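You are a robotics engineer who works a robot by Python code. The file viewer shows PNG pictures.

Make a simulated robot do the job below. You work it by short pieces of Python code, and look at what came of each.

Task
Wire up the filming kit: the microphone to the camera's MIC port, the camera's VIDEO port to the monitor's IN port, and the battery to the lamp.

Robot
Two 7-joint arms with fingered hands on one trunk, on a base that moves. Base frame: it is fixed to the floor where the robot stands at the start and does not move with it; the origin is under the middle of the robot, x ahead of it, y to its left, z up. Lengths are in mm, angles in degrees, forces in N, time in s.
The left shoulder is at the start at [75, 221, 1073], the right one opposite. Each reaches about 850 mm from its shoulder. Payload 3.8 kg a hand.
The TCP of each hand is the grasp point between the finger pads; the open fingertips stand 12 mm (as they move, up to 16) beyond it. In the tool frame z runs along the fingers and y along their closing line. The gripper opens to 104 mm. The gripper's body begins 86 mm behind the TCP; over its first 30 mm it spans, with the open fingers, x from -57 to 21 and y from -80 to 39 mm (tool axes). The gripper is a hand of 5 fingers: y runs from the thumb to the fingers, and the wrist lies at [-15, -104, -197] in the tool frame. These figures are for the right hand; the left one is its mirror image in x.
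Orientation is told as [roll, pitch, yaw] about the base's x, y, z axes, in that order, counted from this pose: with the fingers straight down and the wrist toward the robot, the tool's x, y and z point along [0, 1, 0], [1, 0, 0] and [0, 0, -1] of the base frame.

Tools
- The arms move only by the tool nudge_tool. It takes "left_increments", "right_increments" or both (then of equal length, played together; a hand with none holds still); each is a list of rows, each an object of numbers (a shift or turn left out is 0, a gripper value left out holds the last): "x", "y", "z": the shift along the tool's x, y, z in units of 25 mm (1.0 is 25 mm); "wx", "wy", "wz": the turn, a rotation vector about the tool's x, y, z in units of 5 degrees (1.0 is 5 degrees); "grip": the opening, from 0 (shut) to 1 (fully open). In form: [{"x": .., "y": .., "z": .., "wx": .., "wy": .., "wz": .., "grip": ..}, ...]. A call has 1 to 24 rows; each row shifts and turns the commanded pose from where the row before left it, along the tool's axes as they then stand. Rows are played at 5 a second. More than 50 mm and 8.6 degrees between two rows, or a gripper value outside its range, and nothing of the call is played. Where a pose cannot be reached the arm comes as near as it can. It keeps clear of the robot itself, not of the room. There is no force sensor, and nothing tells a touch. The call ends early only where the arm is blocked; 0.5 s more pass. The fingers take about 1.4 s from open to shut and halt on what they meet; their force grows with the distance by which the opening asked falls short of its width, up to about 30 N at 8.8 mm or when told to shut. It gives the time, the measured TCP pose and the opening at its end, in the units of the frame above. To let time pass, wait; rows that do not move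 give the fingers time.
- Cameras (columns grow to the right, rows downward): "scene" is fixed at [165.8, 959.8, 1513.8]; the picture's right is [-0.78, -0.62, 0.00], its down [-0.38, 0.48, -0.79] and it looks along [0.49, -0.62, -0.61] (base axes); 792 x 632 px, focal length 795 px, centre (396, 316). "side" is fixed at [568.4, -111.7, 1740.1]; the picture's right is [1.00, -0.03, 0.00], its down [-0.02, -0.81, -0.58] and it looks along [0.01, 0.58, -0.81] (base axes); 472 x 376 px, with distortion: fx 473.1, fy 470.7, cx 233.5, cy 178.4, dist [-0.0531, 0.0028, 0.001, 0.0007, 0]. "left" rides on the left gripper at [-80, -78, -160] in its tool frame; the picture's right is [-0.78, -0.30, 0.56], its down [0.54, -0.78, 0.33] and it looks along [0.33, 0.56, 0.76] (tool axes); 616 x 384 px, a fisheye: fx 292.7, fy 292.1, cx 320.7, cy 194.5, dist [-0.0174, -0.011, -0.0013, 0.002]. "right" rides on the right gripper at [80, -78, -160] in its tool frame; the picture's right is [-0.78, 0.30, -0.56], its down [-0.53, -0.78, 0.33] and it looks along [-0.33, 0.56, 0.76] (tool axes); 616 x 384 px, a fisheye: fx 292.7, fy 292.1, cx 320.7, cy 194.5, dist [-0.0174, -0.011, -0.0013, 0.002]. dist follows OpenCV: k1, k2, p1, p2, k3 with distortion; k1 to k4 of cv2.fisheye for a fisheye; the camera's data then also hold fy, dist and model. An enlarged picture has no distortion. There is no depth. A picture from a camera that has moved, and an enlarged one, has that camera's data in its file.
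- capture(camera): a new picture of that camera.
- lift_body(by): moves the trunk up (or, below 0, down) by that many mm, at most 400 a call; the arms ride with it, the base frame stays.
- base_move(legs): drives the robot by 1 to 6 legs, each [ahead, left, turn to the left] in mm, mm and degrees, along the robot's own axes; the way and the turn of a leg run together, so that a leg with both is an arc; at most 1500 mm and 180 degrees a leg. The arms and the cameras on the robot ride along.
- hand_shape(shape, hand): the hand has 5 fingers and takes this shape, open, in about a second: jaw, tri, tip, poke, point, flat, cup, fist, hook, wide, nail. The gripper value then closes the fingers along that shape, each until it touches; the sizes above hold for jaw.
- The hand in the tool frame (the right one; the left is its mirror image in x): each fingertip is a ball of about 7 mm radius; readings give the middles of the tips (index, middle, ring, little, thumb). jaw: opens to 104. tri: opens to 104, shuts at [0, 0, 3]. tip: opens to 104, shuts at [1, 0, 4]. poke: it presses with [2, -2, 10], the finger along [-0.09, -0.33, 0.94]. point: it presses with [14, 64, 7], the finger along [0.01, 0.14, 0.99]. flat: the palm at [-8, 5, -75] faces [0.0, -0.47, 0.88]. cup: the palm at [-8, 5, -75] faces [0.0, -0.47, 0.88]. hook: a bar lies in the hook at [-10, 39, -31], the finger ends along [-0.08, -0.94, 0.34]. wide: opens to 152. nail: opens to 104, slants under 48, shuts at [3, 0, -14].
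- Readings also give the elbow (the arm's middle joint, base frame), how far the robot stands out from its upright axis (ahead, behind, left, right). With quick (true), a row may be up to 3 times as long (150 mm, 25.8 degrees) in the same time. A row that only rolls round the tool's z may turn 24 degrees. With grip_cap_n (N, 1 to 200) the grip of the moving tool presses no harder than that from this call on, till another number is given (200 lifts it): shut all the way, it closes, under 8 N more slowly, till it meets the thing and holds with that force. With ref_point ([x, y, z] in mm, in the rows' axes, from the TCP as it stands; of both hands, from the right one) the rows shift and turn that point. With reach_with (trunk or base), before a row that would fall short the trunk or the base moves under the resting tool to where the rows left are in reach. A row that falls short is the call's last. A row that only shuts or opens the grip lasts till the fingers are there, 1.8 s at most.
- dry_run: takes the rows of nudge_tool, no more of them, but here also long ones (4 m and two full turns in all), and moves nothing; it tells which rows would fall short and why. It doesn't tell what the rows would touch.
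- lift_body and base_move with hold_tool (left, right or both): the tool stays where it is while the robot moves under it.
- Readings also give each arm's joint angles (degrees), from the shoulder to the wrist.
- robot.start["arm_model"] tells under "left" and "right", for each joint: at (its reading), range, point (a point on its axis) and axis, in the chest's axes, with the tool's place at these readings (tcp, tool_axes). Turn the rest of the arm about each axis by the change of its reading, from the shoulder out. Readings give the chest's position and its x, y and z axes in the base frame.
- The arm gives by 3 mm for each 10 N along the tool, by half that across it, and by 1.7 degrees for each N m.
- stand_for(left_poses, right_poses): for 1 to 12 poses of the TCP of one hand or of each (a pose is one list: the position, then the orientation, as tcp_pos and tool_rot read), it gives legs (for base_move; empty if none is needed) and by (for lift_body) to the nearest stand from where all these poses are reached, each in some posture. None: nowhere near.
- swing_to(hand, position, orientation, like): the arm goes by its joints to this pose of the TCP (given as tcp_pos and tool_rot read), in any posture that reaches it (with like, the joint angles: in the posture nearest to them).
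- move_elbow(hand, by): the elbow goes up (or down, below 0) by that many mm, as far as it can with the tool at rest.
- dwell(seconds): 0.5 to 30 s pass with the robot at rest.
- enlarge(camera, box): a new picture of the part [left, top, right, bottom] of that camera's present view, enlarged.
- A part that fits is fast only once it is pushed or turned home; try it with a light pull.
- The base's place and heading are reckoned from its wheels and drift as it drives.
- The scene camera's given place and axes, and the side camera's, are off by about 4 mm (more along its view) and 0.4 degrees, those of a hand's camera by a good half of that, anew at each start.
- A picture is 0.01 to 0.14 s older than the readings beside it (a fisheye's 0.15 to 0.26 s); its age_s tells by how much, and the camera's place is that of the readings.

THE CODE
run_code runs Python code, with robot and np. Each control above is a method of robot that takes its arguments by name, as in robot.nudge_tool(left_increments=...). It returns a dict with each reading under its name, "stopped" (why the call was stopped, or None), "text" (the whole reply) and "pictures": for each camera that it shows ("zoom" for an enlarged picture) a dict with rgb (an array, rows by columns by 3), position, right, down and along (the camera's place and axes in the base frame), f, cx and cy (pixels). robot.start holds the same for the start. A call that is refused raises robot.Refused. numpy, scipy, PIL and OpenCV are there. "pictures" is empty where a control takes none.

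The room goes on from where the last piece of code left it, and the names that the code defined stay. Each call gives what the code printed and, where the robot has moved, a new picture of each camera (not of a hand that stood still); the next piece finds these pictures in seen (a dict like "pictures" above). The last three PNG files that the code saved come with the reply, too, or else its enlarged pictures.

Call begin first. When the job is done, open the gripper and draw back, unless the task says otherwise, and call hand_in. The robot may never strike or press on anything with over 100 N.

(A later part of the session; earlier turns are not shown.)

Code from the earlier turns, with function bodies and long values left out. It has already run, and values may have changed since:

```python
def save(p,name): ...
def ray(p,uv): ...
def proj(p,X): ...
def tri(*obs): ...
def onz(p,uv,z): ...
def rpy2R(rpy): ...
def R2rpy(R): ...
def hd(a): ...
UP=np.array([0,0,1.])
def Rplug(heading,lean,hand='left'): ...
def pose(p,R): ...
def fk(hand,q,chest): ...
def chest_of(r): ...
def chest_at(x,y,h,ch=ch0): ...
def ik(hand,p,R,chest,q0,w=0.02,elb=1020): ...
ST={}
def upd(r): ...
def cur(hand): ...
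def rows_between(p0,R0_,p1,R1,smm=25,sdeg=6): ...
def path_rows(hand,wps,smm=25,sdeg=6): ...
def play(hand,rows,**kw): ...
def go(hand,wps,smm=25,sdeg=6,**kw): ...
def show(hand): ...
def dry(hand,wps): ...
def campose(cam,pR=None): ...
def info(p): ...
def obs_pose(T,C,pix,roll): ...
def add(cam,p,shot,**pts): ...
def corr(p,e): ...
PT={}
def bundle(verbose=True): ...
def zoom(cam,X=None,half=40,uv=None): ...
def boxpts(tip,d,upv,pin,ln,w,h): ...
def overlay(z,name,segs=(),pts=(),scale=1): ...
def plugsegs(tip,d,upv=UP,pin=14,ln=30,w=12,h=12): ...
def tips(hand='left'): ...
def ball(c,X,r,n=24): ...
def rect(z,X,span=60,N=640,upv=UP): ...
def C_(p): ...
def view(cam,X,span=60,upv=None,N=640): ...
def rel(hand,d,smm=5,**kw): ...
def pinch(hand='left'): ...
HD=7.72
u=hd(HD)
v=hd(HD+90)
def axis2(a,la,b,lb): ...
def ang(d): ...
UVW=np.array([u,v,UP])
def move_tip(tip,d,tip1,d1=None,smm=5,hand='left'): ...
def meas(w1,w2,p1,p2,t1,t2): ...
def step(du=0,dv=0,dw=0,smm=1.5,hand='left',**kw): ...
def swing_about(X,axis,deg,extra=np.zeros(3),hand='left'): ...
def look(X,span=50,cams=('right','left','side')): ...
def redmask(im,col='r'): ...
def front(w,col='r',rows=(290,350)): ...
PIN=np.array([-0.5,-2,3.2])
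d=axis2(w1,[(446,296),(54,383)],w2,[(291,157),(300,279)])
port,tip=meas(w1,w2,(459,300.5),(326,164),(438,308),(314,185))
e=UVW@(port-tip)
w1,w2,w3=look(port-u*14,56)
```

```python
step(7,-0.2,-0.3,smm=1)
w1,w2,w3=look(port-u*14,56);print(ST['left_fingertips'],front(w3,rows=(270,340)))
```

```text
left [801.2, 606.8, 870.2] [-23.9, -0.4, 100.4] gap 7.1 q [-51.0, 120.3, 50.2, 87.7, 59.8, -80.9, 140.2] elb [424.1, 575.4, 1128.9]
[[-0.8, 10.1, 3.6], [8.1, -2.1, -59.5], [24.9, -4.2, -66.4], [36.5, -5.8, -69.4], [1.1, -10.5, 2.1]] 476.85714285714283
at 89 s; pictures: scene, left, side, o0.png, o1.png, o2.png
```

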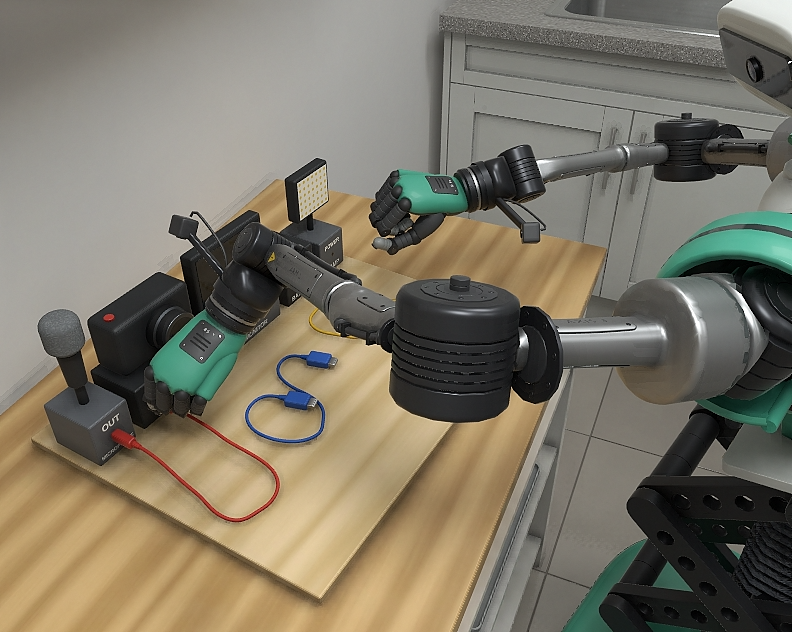

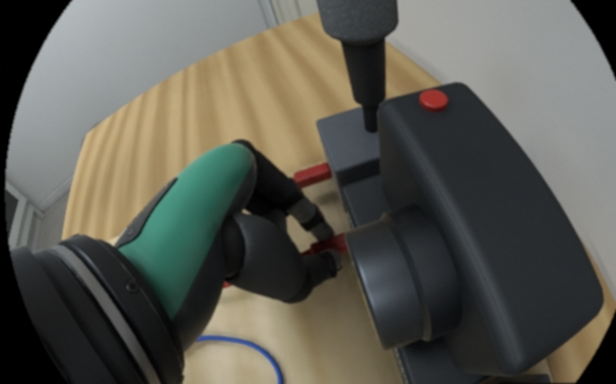

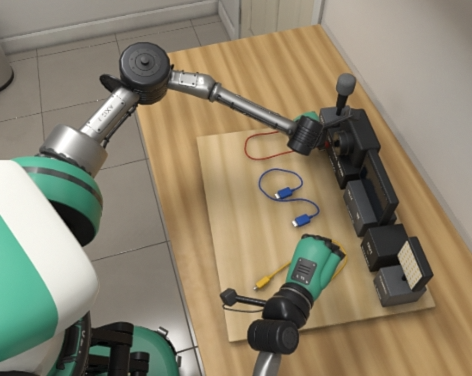

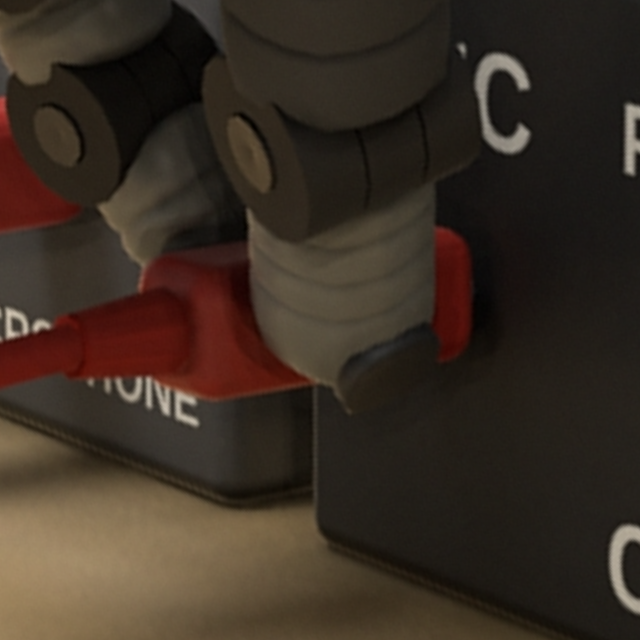

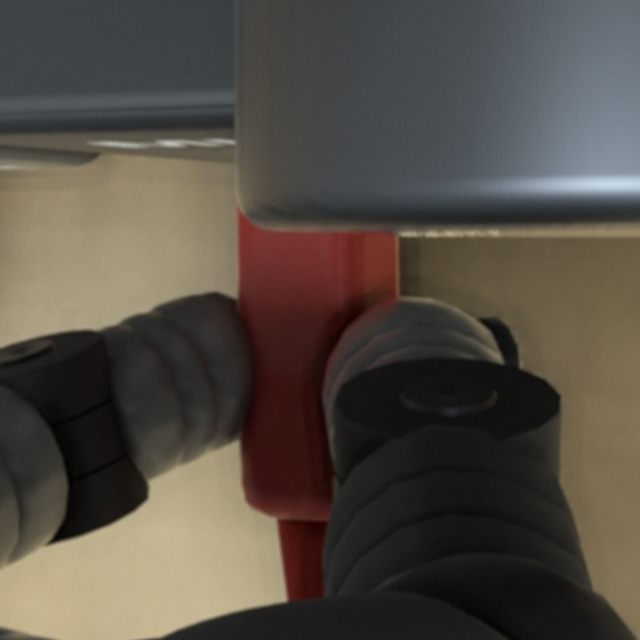

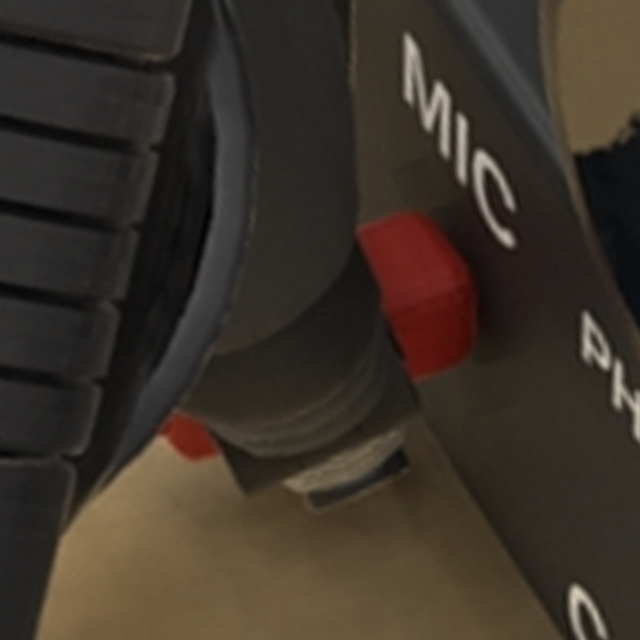

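```python
for i in range(2):
    step(2,smm=1)
    w3=view('side',port-u*14,56);print(front(w3,rows=(270,340)))
overlay(w3,'o0.png')
```

```text
left [801.7, 607.3, 870.0] [-23.9, -0.4, 100.4] gap 6.6 q [-51.1, 120.5, 50.2, 87.4, 59.9, -80.7, 140.0] elb [425.8, 576.3, 1126.0]
480.24285714285713
left [803.0, 607.2, 870.4] [-23.8, -0.4, 100.3] gap 6.6 q [-51.3, 120.9, 50.2, 86.7, 60.2, -80.6, 139.8] elb [423.9, 570.1, 1129.5]
479.37142857142857
at 91 s; pictures: scene, side, o0.png
```

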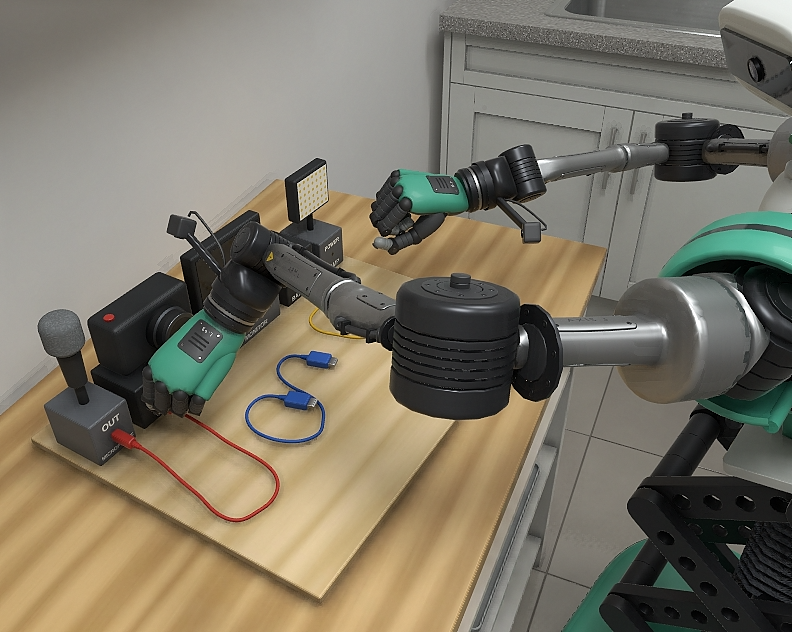

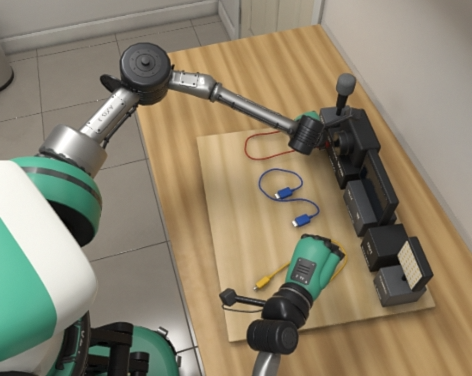

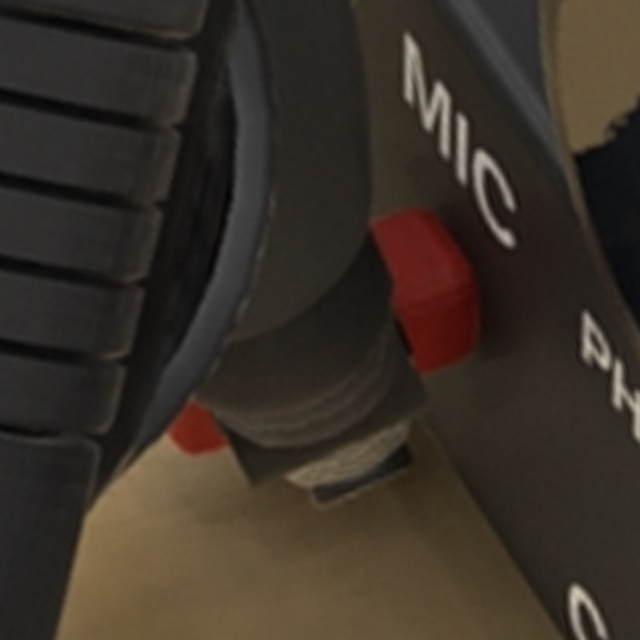

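```python
step(-8,smm=2);step(-3,smm=1)
w3=view('side',port-u*14,56);print('light pull',front(w3,rows=(270,340)),ST['left_fingertips'])
step(1)
upd(robot.nudge_tool(left_increments=[{'grip':0.23},{}]));show('left')
step(-8,0,25,smm=6)
p,R=cur('left')
go('left',[(p-u*80+UP*50+v*30,R)],smm=15)
w3=view('side',port-u*14,56);print('released',front(w3,rows=(270,340)))
w1=view('right',PT['mic']-u*12+v*20,100);overlay(w1,'o0.png')
gb=np.array([722,450,840.])
wbs=view('scene',gb,150,N=800);overlay(wbs,'o1.png')
wbr=view('right',gb,150,N=800);overlay(wbr,'o2.png')
```

```text
left [801.8, 605.6, 870.7] [-24.2, -0.4, 100.1] gap 6.7 q [-50.7, 119.8, 50.0, 88.5, 59.4, -80.8, 140.4] elb [423.9, 577.4, 1128.4]
left [799.6, 605.1, 869.6] [-24.3, -0.3, 100.1] gap 6.7 q [-50.4, 119.5, 49.9, 89.1, 59.2, -80.9, 140.6] elb [423.9, 576.1, 1129.3]
light pull 480.9 [[-1.4, 9.1, 2.9], [8.1, -2.1, -59.5], [24.9, -4.2, -66.4], [36.5, -5.8, -69.4], [-1.5, -11.2, 2.2]]
left [799.5, 605.0, 869.5] [-24.4, -0.3, 100.1] gap 6.7 q [-50.4, 119.5, 49.8, 89.1, 59.2, -80.8, 140.7] elb [423.9, 576.1, 1129.3]
left [800.6, 605.6, 870.1] [-24.3, -0.2, 100.2] gap 24.2 q [-50.5, 119.6, 49.9, 89.0, 59.3, -80.9, 140.6] elb [423.9, 576.1, 1129.3]
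left [793.5, 601.7, 896.6] [-24.3, -0.2, 100.2] gap 24.2 q [-46.6, 117.7, 50.2, 91.6, 59.8, -84.0, 138.8] elb [408.1, 580.1, 1134.8]
left [708.7, 620.9, 944.8] [-24.4, -0.3, 100.1] gap 24.2 q [-32.1, 98.8, 49.6, 109.5, 53.7, -96.4, 131.2] elb [329.6, 618.3, 1105.7]
released 479.48571428571427
at 98 s; pictures: scene, left, side, o0.png, o1.png, o2.png
```

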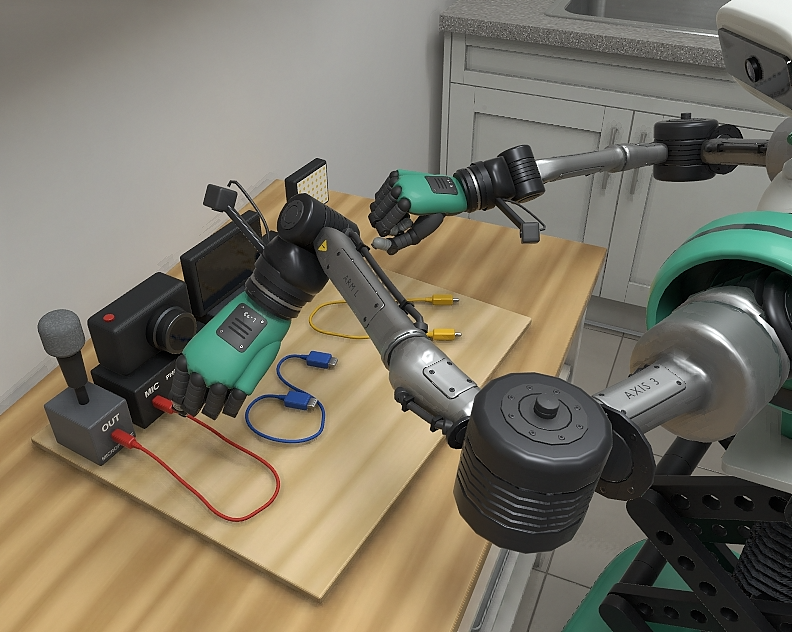

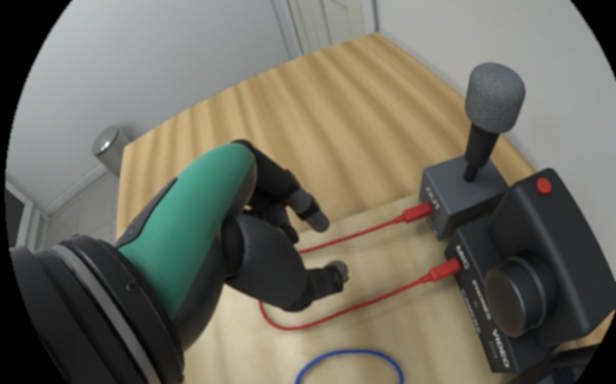

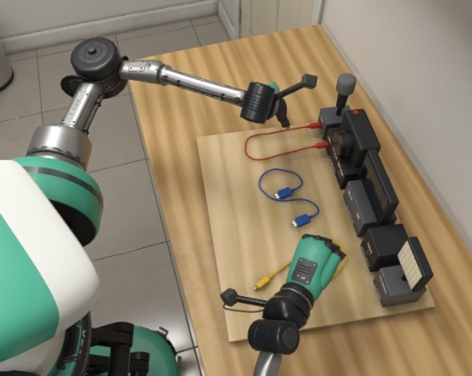

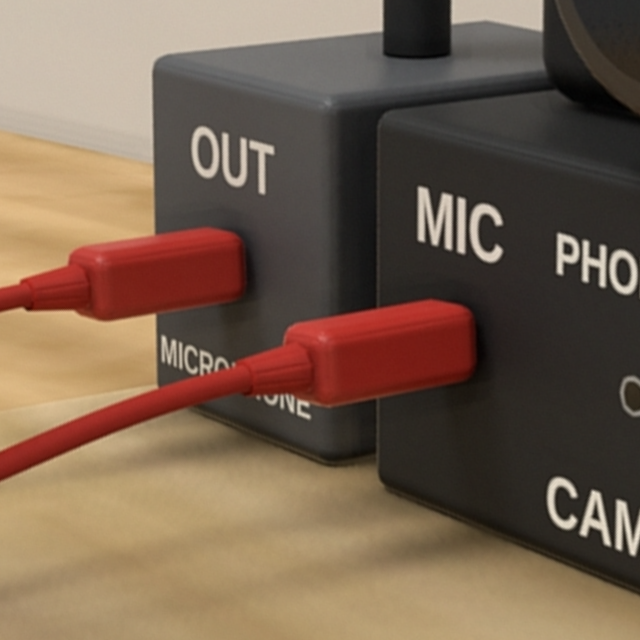

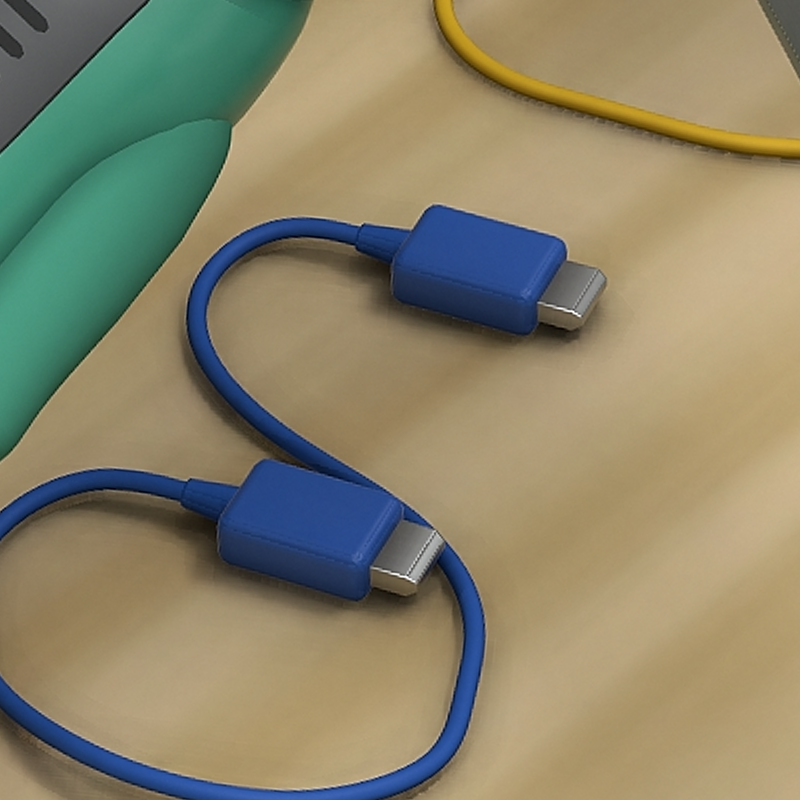

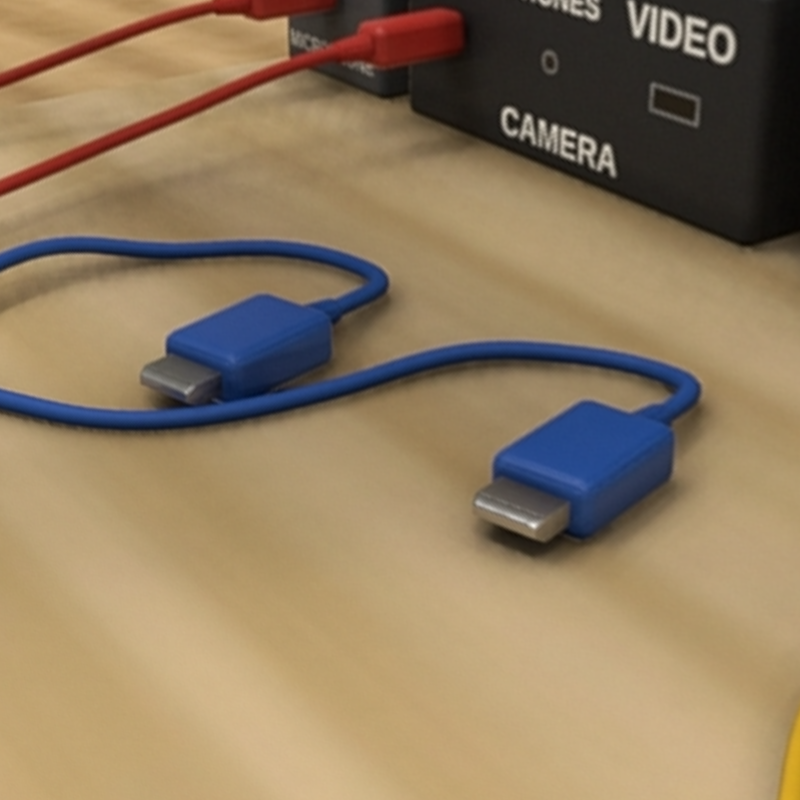

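```python
# tongue corners on the top (start of the chamfer) and relief end
c1=tri((wbs,(600,268)),(wbr,(542,520)));c2=tri((wbs,(577,314)),(wbr,(478,493)))
rl=tri((wbs,(358,237)),(wbr,(668,410)));print(c1,c2,rl)
tp=[tri((wbs,a),(wbr,b)) for a,b in [((433,207),(672,426)),((565,241),(583,494)),((529,297),(497,460)),((396,266),(587,402))]]
for t in tp: print(t)
TP=np.array([t[0] for t in tp]);d=(TP[1]+TP[2]-TP[0]-TP[3]);hb1=ang(d/np.linalg.norm(d))[0];cb1=TP.mean(0);print(hb1,cb1)
d=(c1[0]+c2[0])/2-rl[0];print(ang(d/np.linalg.norm(d)))
p,R=cur('right')
go('right',[(p+[15,-180,-8],R)],smm=20)
Lb=24
Rb1=Rplug(hb1,Lb);gb1=cb1-hd(hb1)*3;gb1[2]=843
pb1=gb1-Rb1@PIN
def simpath(hand,wps,q0,n=6,elb=1020):
    ch=chest_of(ST);q=np.array(q0,float)
    for p,R in wps:
        q,e,el=ik(hand,np.array(p,float),R,ch,q,w=0.1,elb=elb);print(np.round(p),R2rpy(R).round(0),q.round(0),round(e,1),el.round(0))
    return q
path=[(pb1+UP*60,Rb1),(pb1,Rb1)]+[(pb1+UP*45+(PT['monin']-u*70-pb1)*np.array([1,1,0])*k/5,Rplug(hb1+(HD-hb1)*k/5,Lb)) for k in range(6)]+[(PT['monin']-u*15+UP*7,Rplug(HD,Lb))]
simpath('left',path,[80,58,-67,71,121,-83,-43])
dry('left',[(np.array([700,500,950.]),Rplug(-70,Lb))]+path)
```

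```text
(array([721.36, 397.64, 841.88]), array([0.69, 0.69])) (array([715.75, 409.79, 841.7 ]), array([0.04, 0.04])) (array([763.36, 422.97, 839.88]), array([0.59, 0.59]))
(array([755.26, 410.34, 844.63]), array([0.09, 0.09]))
(array([729.9 , 398.75, 843.99]), array([0.73, 0.73]))
(array([722.96, 415.23, 844.  ]), array([0.49, 0.49]))
(array([748.17, 426.81, 843.63]), array([0.21, 0.21]))
-155.39 [739.07 412.78 844.06]
(np.float64(-156.75), np.float64(2.24))
right [767.2, 105.2, 941.7] [-20.6, -42.7, 72.8] gap 95.9 q [97.7, 55.8, -94.2, 112.7, -136.1, 1.5, -155.3] elb [452.9, -332.0, 1053.1]
[744. 413. 906.] [-24.   0. -65.] [ 90.  53. -66.  62. 120. -94. -46.] 0.0 [ 459.  552. 1040.]
[744. 413. 846.] [-24.   0. -65.] [ 85.  53. -67.  61. 120. -90. -51.] 0.0 [ 457.  550. 1020.]
[744. 413. 891.] [-24.   0. -65.] [ 89.  53. -66.  62. 120. -93. -47.] 0.0 [ 458.  552. 1035.]
[752. 408. 891.] [-24.   0. -33.] [ 80.  69. -61.  86. 114. -67. -15.] 0.0 [ 391.  596. 1033.]
[759. 402. 891.] [-24.   0.  -0.] [ 76.  78. -61. 106.  88. -51.  33.] 0.0 [ 348.  614. 1046.]
[766. 397. 891.] [-24.   0.  32.] [ 75.  75. -60. 118.  53. -65.  87.] 0.0 [ 360.  610. 1038.]
[774. 392. 891.] [-24.   0.  65.] [ 83.  61. -68. 116.  40. -95. 121.] 0.0 [ 423.  577. 1026.]
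[781. 386. 891.] [-24.   0.  98.] [ 100.   46.  -87.  101.   50. -113.  153.] 0.0 [ 490.  522. 1062.]
[836. 394. 870.] [-24.   0.  98.] [ 102.   39.  -93.   86.   50. -104.  149.] 0.0 [ 511.  496. 1067.]
every row is in reach
left fingertips at the last pose, as now bent (base frame): [[835.0, 415.0, 868.0], [809.0, 388.0, 911.0], [792.0, 383.0, 912.0], [779.0, 379.0, 913.0], [840.0, 376.0, 869.0]]
at 101 s; pictures: scene, right, side
```

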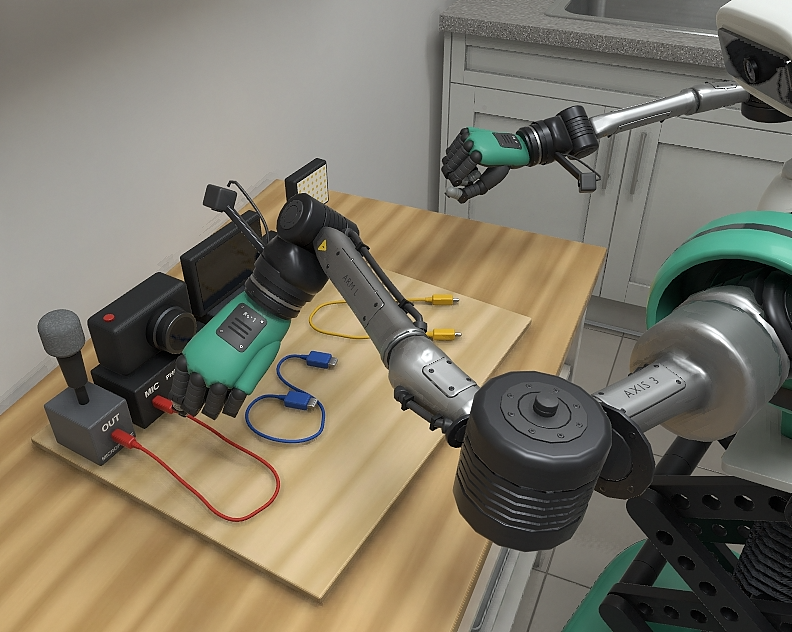

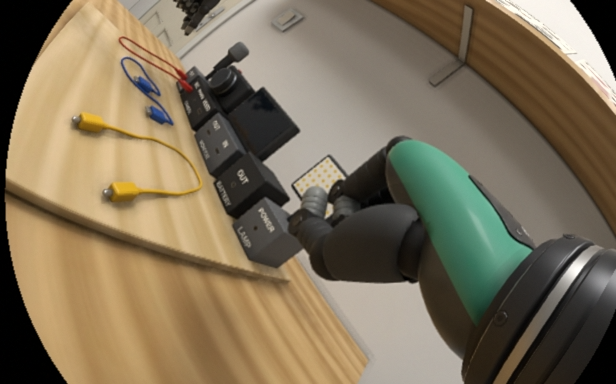

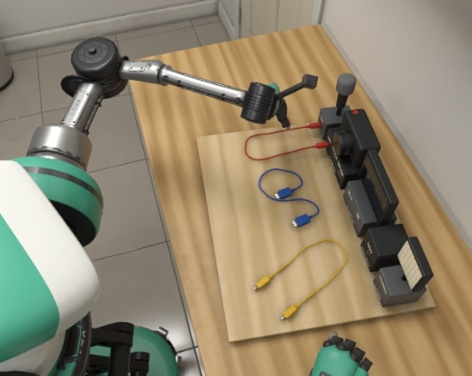

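```python
Lb=22;hb1=-156.0
Rb1=Rplug(hb1,Lb);gb1=cb1-hd(hb1)*2.5;gb1[2]=843;pb1=gb1-Rb1@PIN
go('left',[([660,560,1060],Rplug(-50,Lb))],smm=25,sdeg=6)
pH=np.array([680,450,1060.]);RH=Rplug(-110,Lb)
q,e,el=ik('left',pH,RH,chest_of(ST),np.array([80,69,-61,86,114,-67,-15.]),elb=1100);print(q,e,el)
r=upd(robot.swing_to(hand='left',position=[float(a) for a in pH],orientation=[float(a) for a in R2rpy(RH)],like=[float(a) for a in q]));show('left')
go('left',[(pb1+[-25,-5,130],Rb1)],smm=20,sdeg=5)
upd(robot.nudge_tool(left_increments=[{'grip':0.31}]));show('left')
```

```text
left [660.2, 562.3, 1060.9] [-21.9, 0.1, 39.9] gap 24.2 q [-13.2, 79.9, 62.4, 115.3, 75.5, -89.0, 60.6] elb [268.8, 628.1, 1043.2]
[125.21  84.29 -86.25  98.78 116.9  -77.67   5.82] 0.004417910971645484 [ 319.14  621.52 1096.05]
left [681.2, 450.3, 1057.2] [-21.9, 0.5, -19.8] gap 24.2 q [99.0, 83.6, -59.6, 99.1, 113.9, -79.1, 6.8] elb [323.7, 620.5, 1087.7]
left [717.6, 406.6, 979.9] [-21.9, -0.4, -66.0] gap 24.2 q [95.6, 58.7, -63.7, 72.1, 122.1, -97.1, -38.3] elb [439.4, 567.7, 1064.0]
left [717.8, 406.6, 980.1] [-21.9, -0.3, -65.7] gap 31.0 q [95.6, 58.8, -63.7, 72.1, 122.1, -97.0, -38.2] elb [439.4, 567.7, 1064.0]
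at 111 s; pictures: scene, left, side
```

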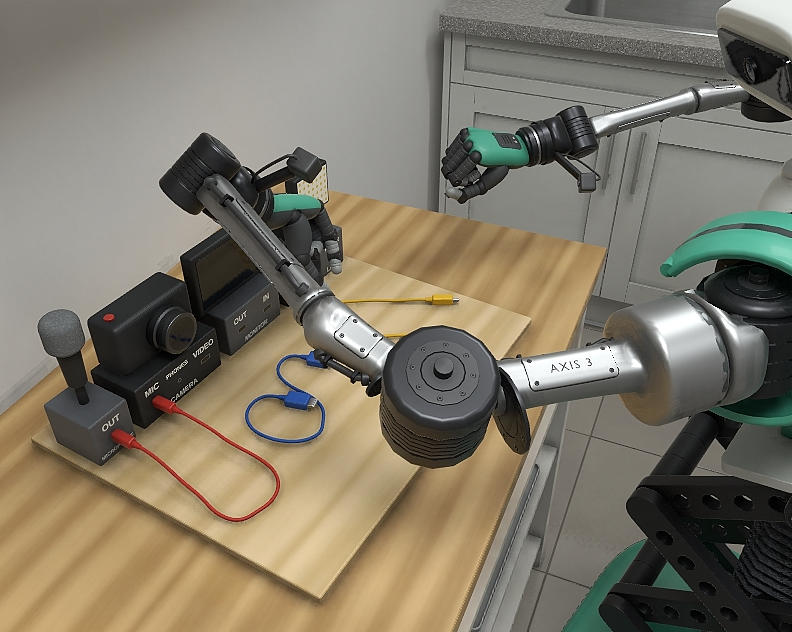

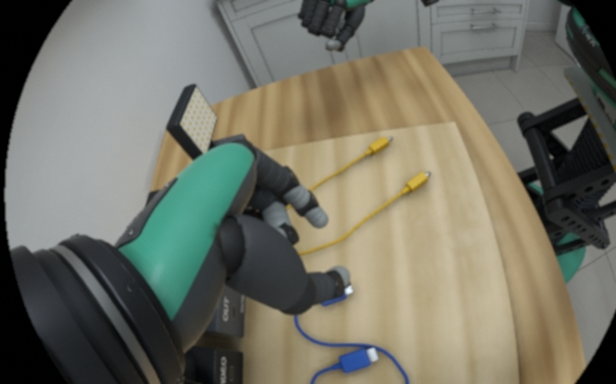

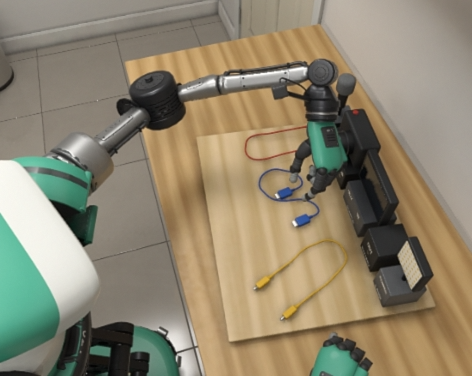

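```python
go('left',[(pb1+[-18,-3,35],Rb1)],smm=12)
overlay(view('right',[800,450,930],300,N=800),'o0.png')
overlay(view('side',[800,470,930],300,N=800),'o1.png')
overlay(view('scene',[800,500,950],300,N=800),'o2.png')
```

```text
left [725.3, 410.4, 880.0] [-21.9, -0.4, -66.2] gap 31.1 q [84.8, 58.4, -64.3, 70.9, 119.8, -89.7, -47.1] elb [433.3, 569.3, 1027.8]
at 114 s; pictures: scene, left, side, o0.png, o1.png, o2.png
```

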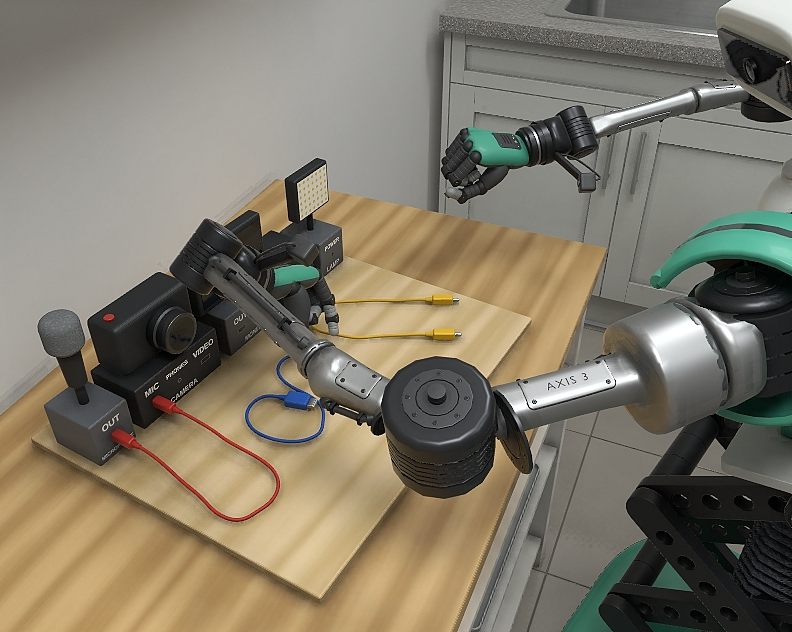

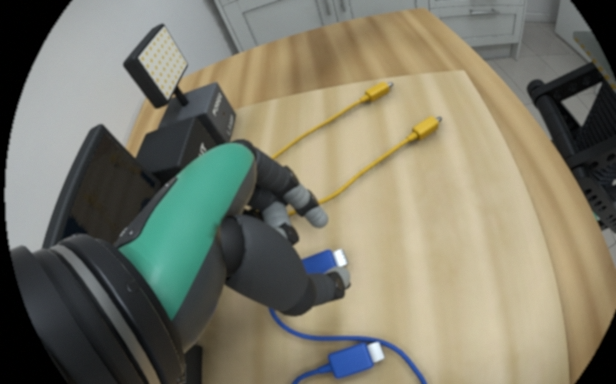

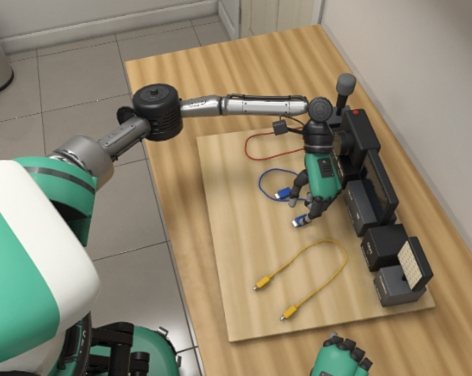

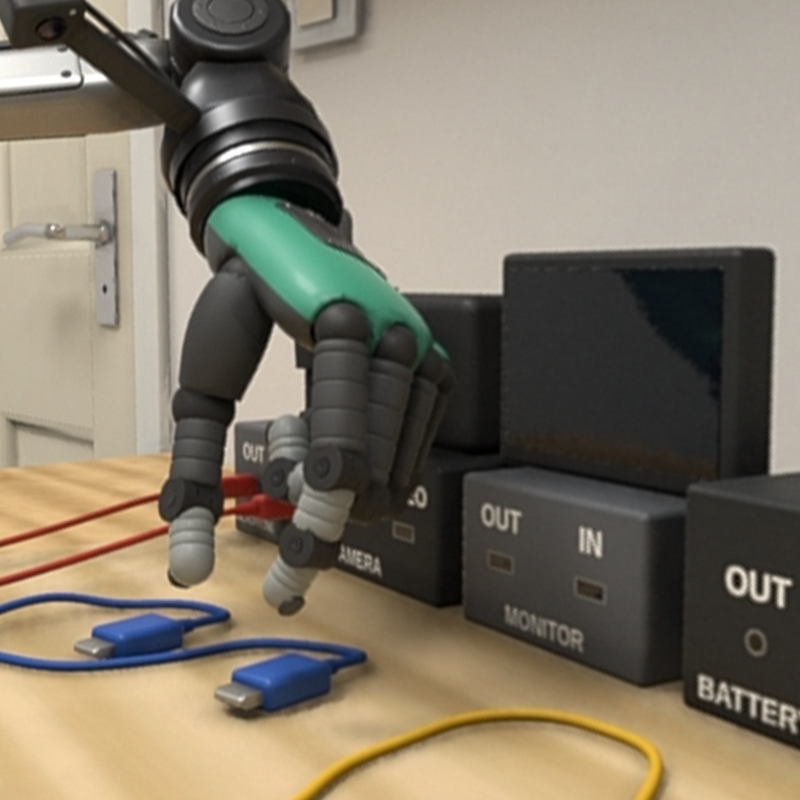

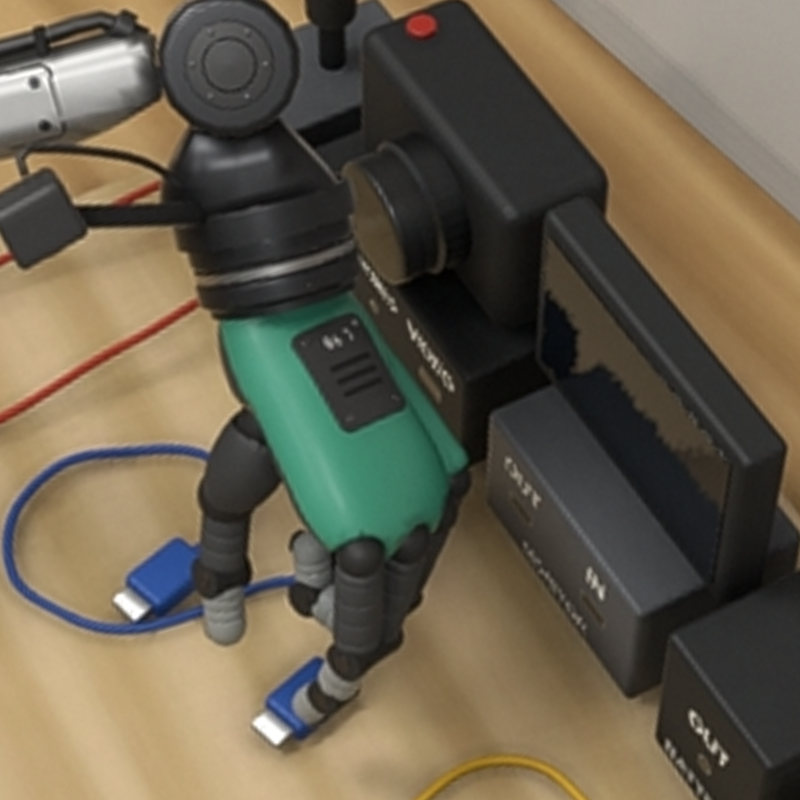

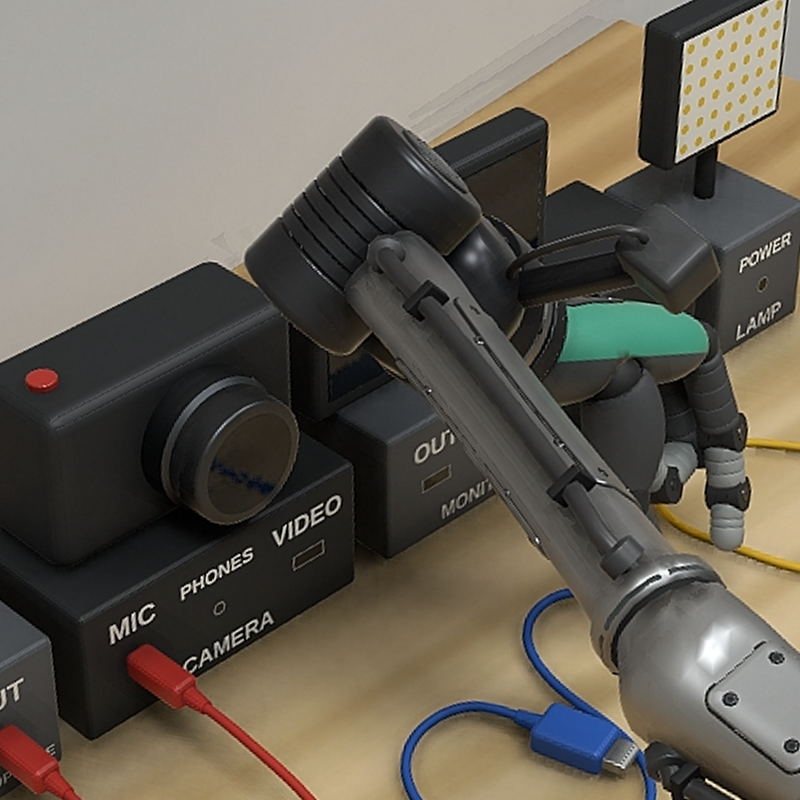

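```python
a=view('right',[800,450,930],300,N=800);b=view('side',[800,470,930],300,N=800)
kn=tri((a,(451,378)),(b,(468,480)));p,R=cur('left');knT=R.T@(kn[0]-p);print(kn,knT)
K=pb1+Rb1@knT;print('knuckle at grasp',K,'to face',(PT['monin']-K)@u)
lens=np.array([821.5,555,931])
for s in(0,20,40,60):
    c=pb1+Rb1@(np.array([15,-104,-197])+s*np.array([0,.6,.8]));print(s,c,'to lens plane',(lens-c)@u)
go('left',[(pb1+[0,0,11],Rb1)],smm=6)
w1=view('right',gb1,90);w2=view('left',gb1,90)
tb1=cb1+hd(hb1)*25;tb1[2]=839.3
for i,w in enumerate((w1,w2)):
    overlay(w,f'o{i}.png',ball(w,tips()[0],7)+ball(w,tips()[4],7)+plugsegs(tb1,hd(hb1),pin=10,w=20,h=10),[gb1])
overlay(view('side',[800,470,930],250,N=640),'o2.png')
```

```text
(array([806.43, 419.72, 940.22]), array([0.22, 0.22])) [ 49.97  24.63 -84.81]
knuckle at grasp [825.05 421.91 905.69] to face 21.75102761533145
0 [ 781.51  543.33 1022.82] to lens plane 41.19529455692634
20 [ 780.92  529.93 1007.98] to lens plane 43.584691790109986
40 [780.32 516.53 993.15] to lens plane 45.9740890232936
60 [779.73 503.13 978.31] to lens plane 48.363486256477124
left [743.6, 412.4, 856.9] [-22.2, 0.1, -66.3] gap 31.1 q [84.5, 53.7, -66.1, 63.2, 118.4, -89.4, -51.1] elb [451.0, 554.1, 1025.1]
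at 115 s; pictures: scene, left, side, o0.png, o1.png, o2.png
```

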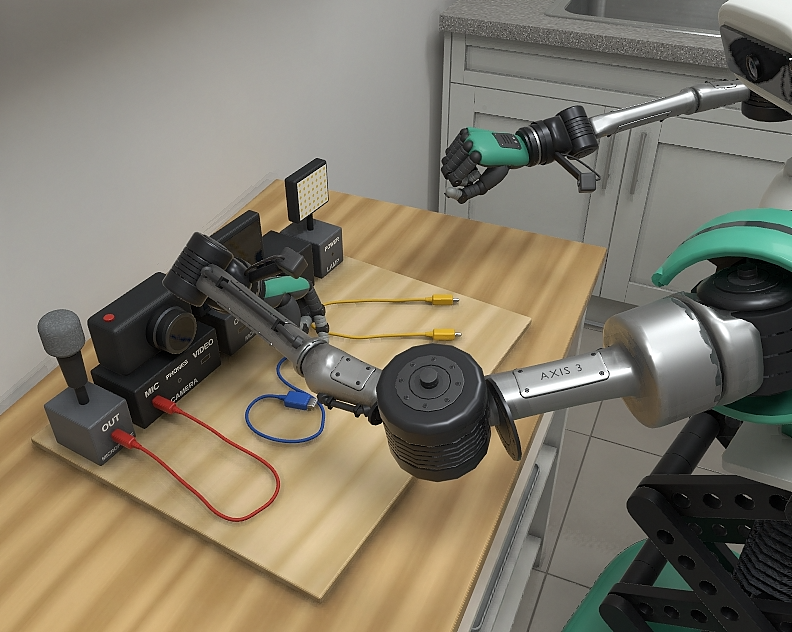

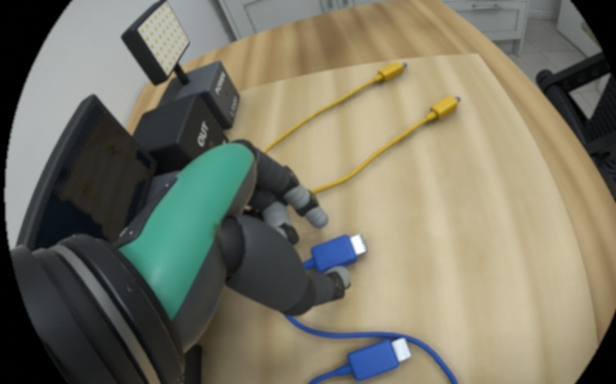

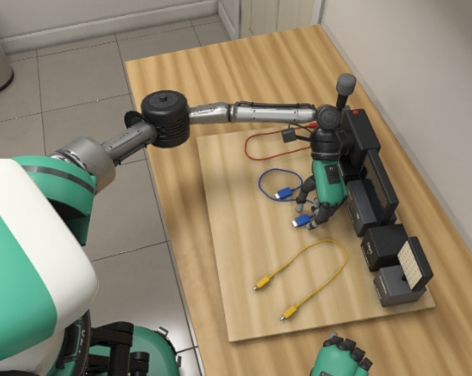

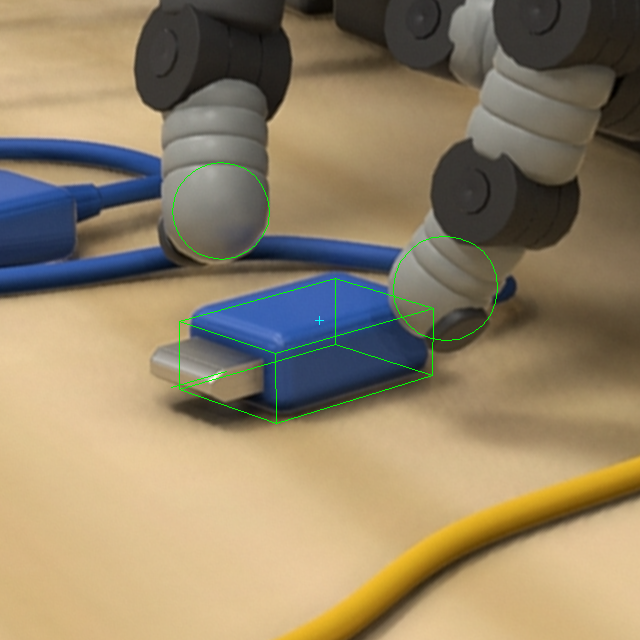

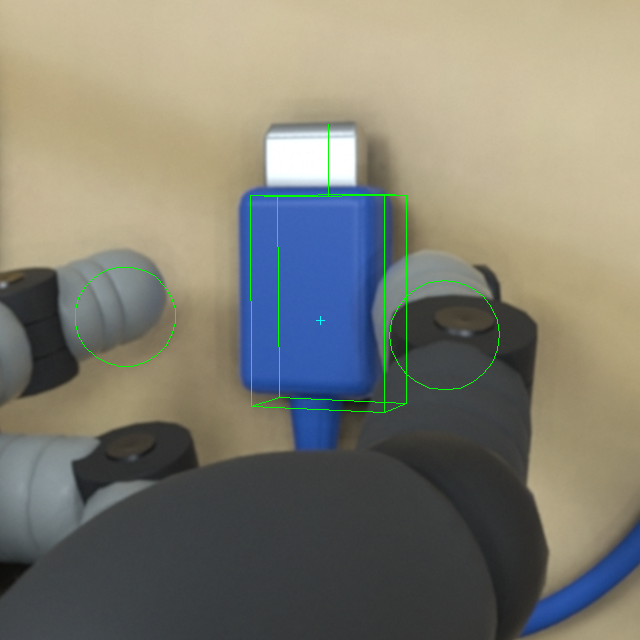

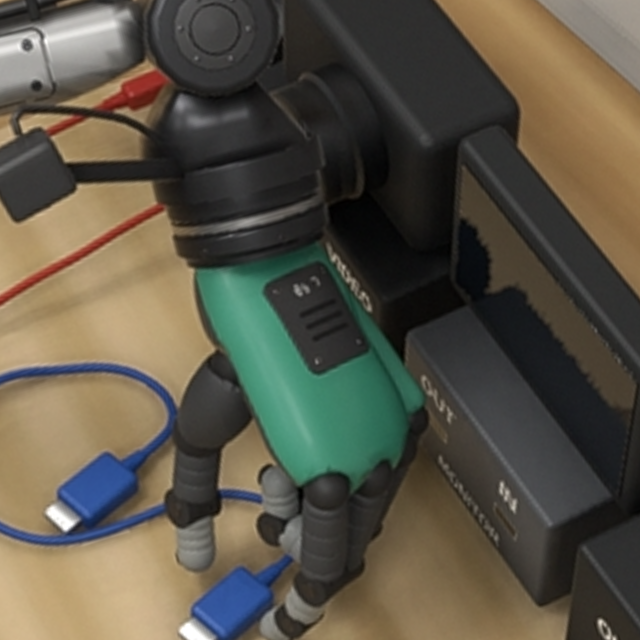

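```python
pb=pb1-hd(hb1)*1.5+Rb1[:,1]*0.5
go('left',[(pb+[0,0,4],Rb1)],smm=3);go('left',[(pb+[0,0,-0.7],Rb1)],smm=2)
overlay(view('right',gb1,70),'o0.png')
upd(robot.nudge_tool(left_increments=[{'grip':0.0},{},{}],grip_cap_n=12));show('left')
upd(robot.nudge_tool(left_increments=[{'grip':0.0},{},{}],grip_cap_n=22));show('left');print(ST['left_fingertips'])
w1=view('right',gb1,70);w2=view('left',gb1,70);overlay(w1,'o1.png');overlay(w2,'o2.png')
```

```text
left [745.5, 412.2, 848.9] [-21.7, 0.2, -65.8] gap 31.1 q [83.8, 53.6, -66.1, 63.1, 117.9, -88.4, -51.4] elb [452.3, 553.1, 1025.2]
left [746.3, 412.9, 846.5] [-22.1, 0.1, -66.3] gap 31.5 q [83.6, 53.1, -66.0, 62.0, 118.1, -88.9, -52.4] elb [454.6, 550.6, 1022.1]
left [744.0, 412.5, 845.3] [-22.2, 0.3, -66.2] gap 17.8 q [83.7, 53.0, -66.1, 61.9, 118.0, -89.0, -52.3] elb [454.6, 550.6, 1022.1]
left [743.9, 412.1, 845.0] [-22.2, 0.2, -66.2] gap 15.8 q [83.6, 53.0, -66.1, 62.0, 118.0, -89.0, -52.3] elb [454.6, 550.6, 1022.1]
[[-1.7, 13.2, 4.4], [9.7, -3.1, -56.4], [25.3, -5.3, -64.3], [36.1, -7.8, -69.2], [-1.7, -16.6, 3.6]]
at 119 s; pictures: scene, left, side, o0.png, o1.png, o2.png
```

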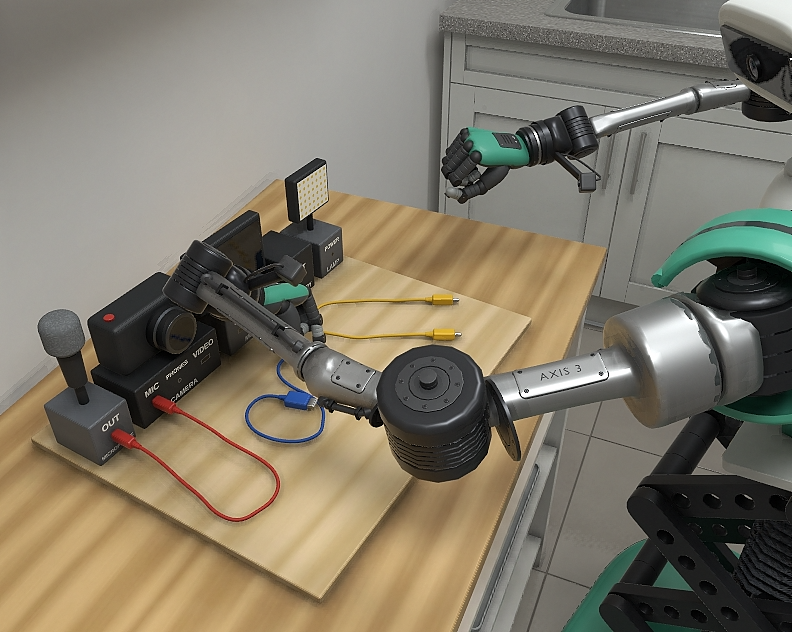

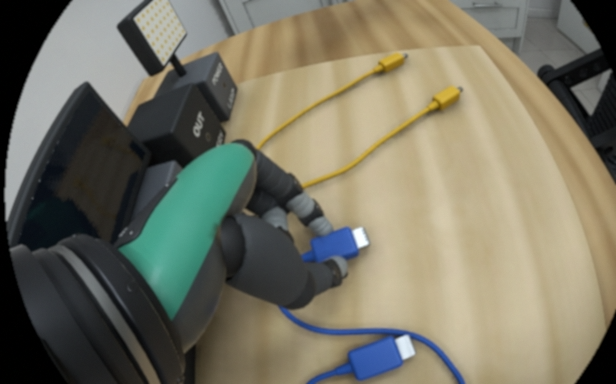

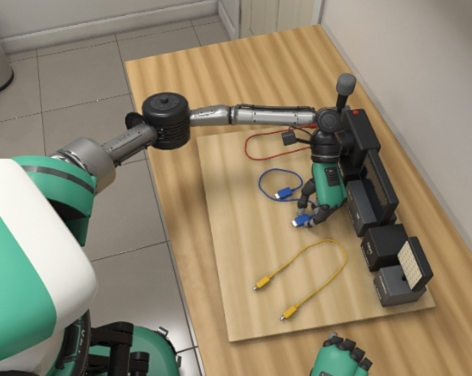

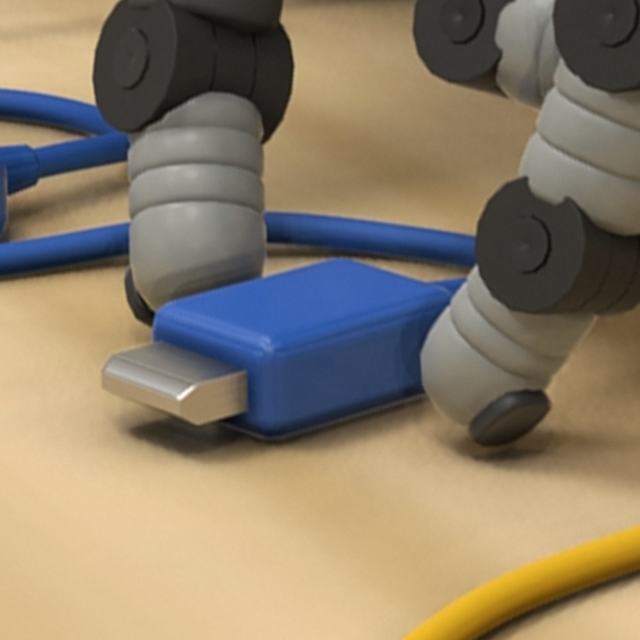

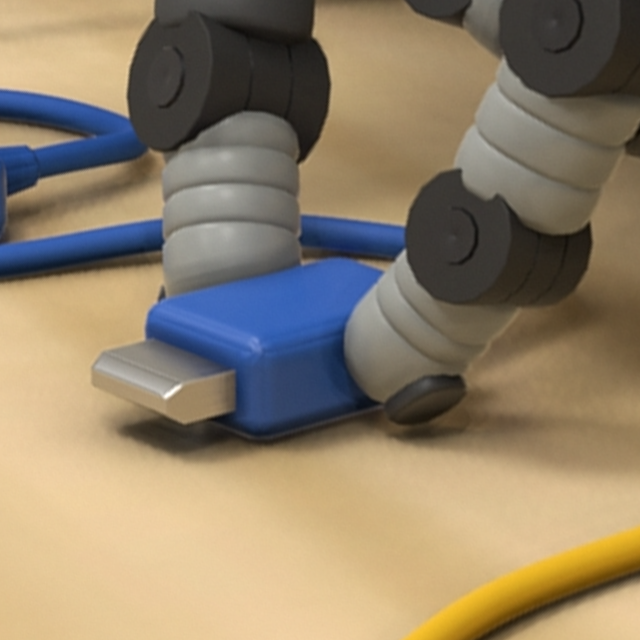

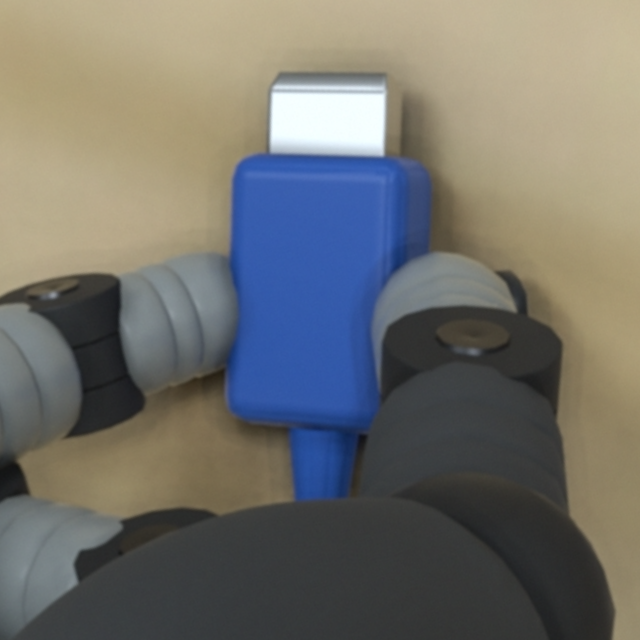

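```python
rel('left',[-6,0,20],smm=5);rel('left',[-10,-3,20],smm=7)
go('left',[([735,400,888],Rplug(-75,Lb))],smm=10,sdeg=4)
overlay(view('right',pinch(),110),'o0.png')
```

```text
left [740.3, 413.6, 864.6] [-22.2, 0.2, -66.2] gap 15.2 q [84.6, 54.5, -65.0, 64.5, 118.3, -90.2, -50.0] elb [450.6, 556.2, 1029.0]
left [730.5, 410.6, 885.5] [-22.0, 0.2, -66.4] gap 15.2 q [85.1, 57.0, -63.8, 69.2, 118.9, -90.7, -46.9] elb [440.9, 563.5, 1033.6]
left [733.8, 400.4, 887.6] [-22.5, 0.0, 15.3] gap 13.9 q [79.9, 83.9, -67.2, 119.1, 68.3, -52.5, 64.2] elb [323.3, 620.5, 1060.3]
at 126 s; pictures: scene, left, side, o0.png
```

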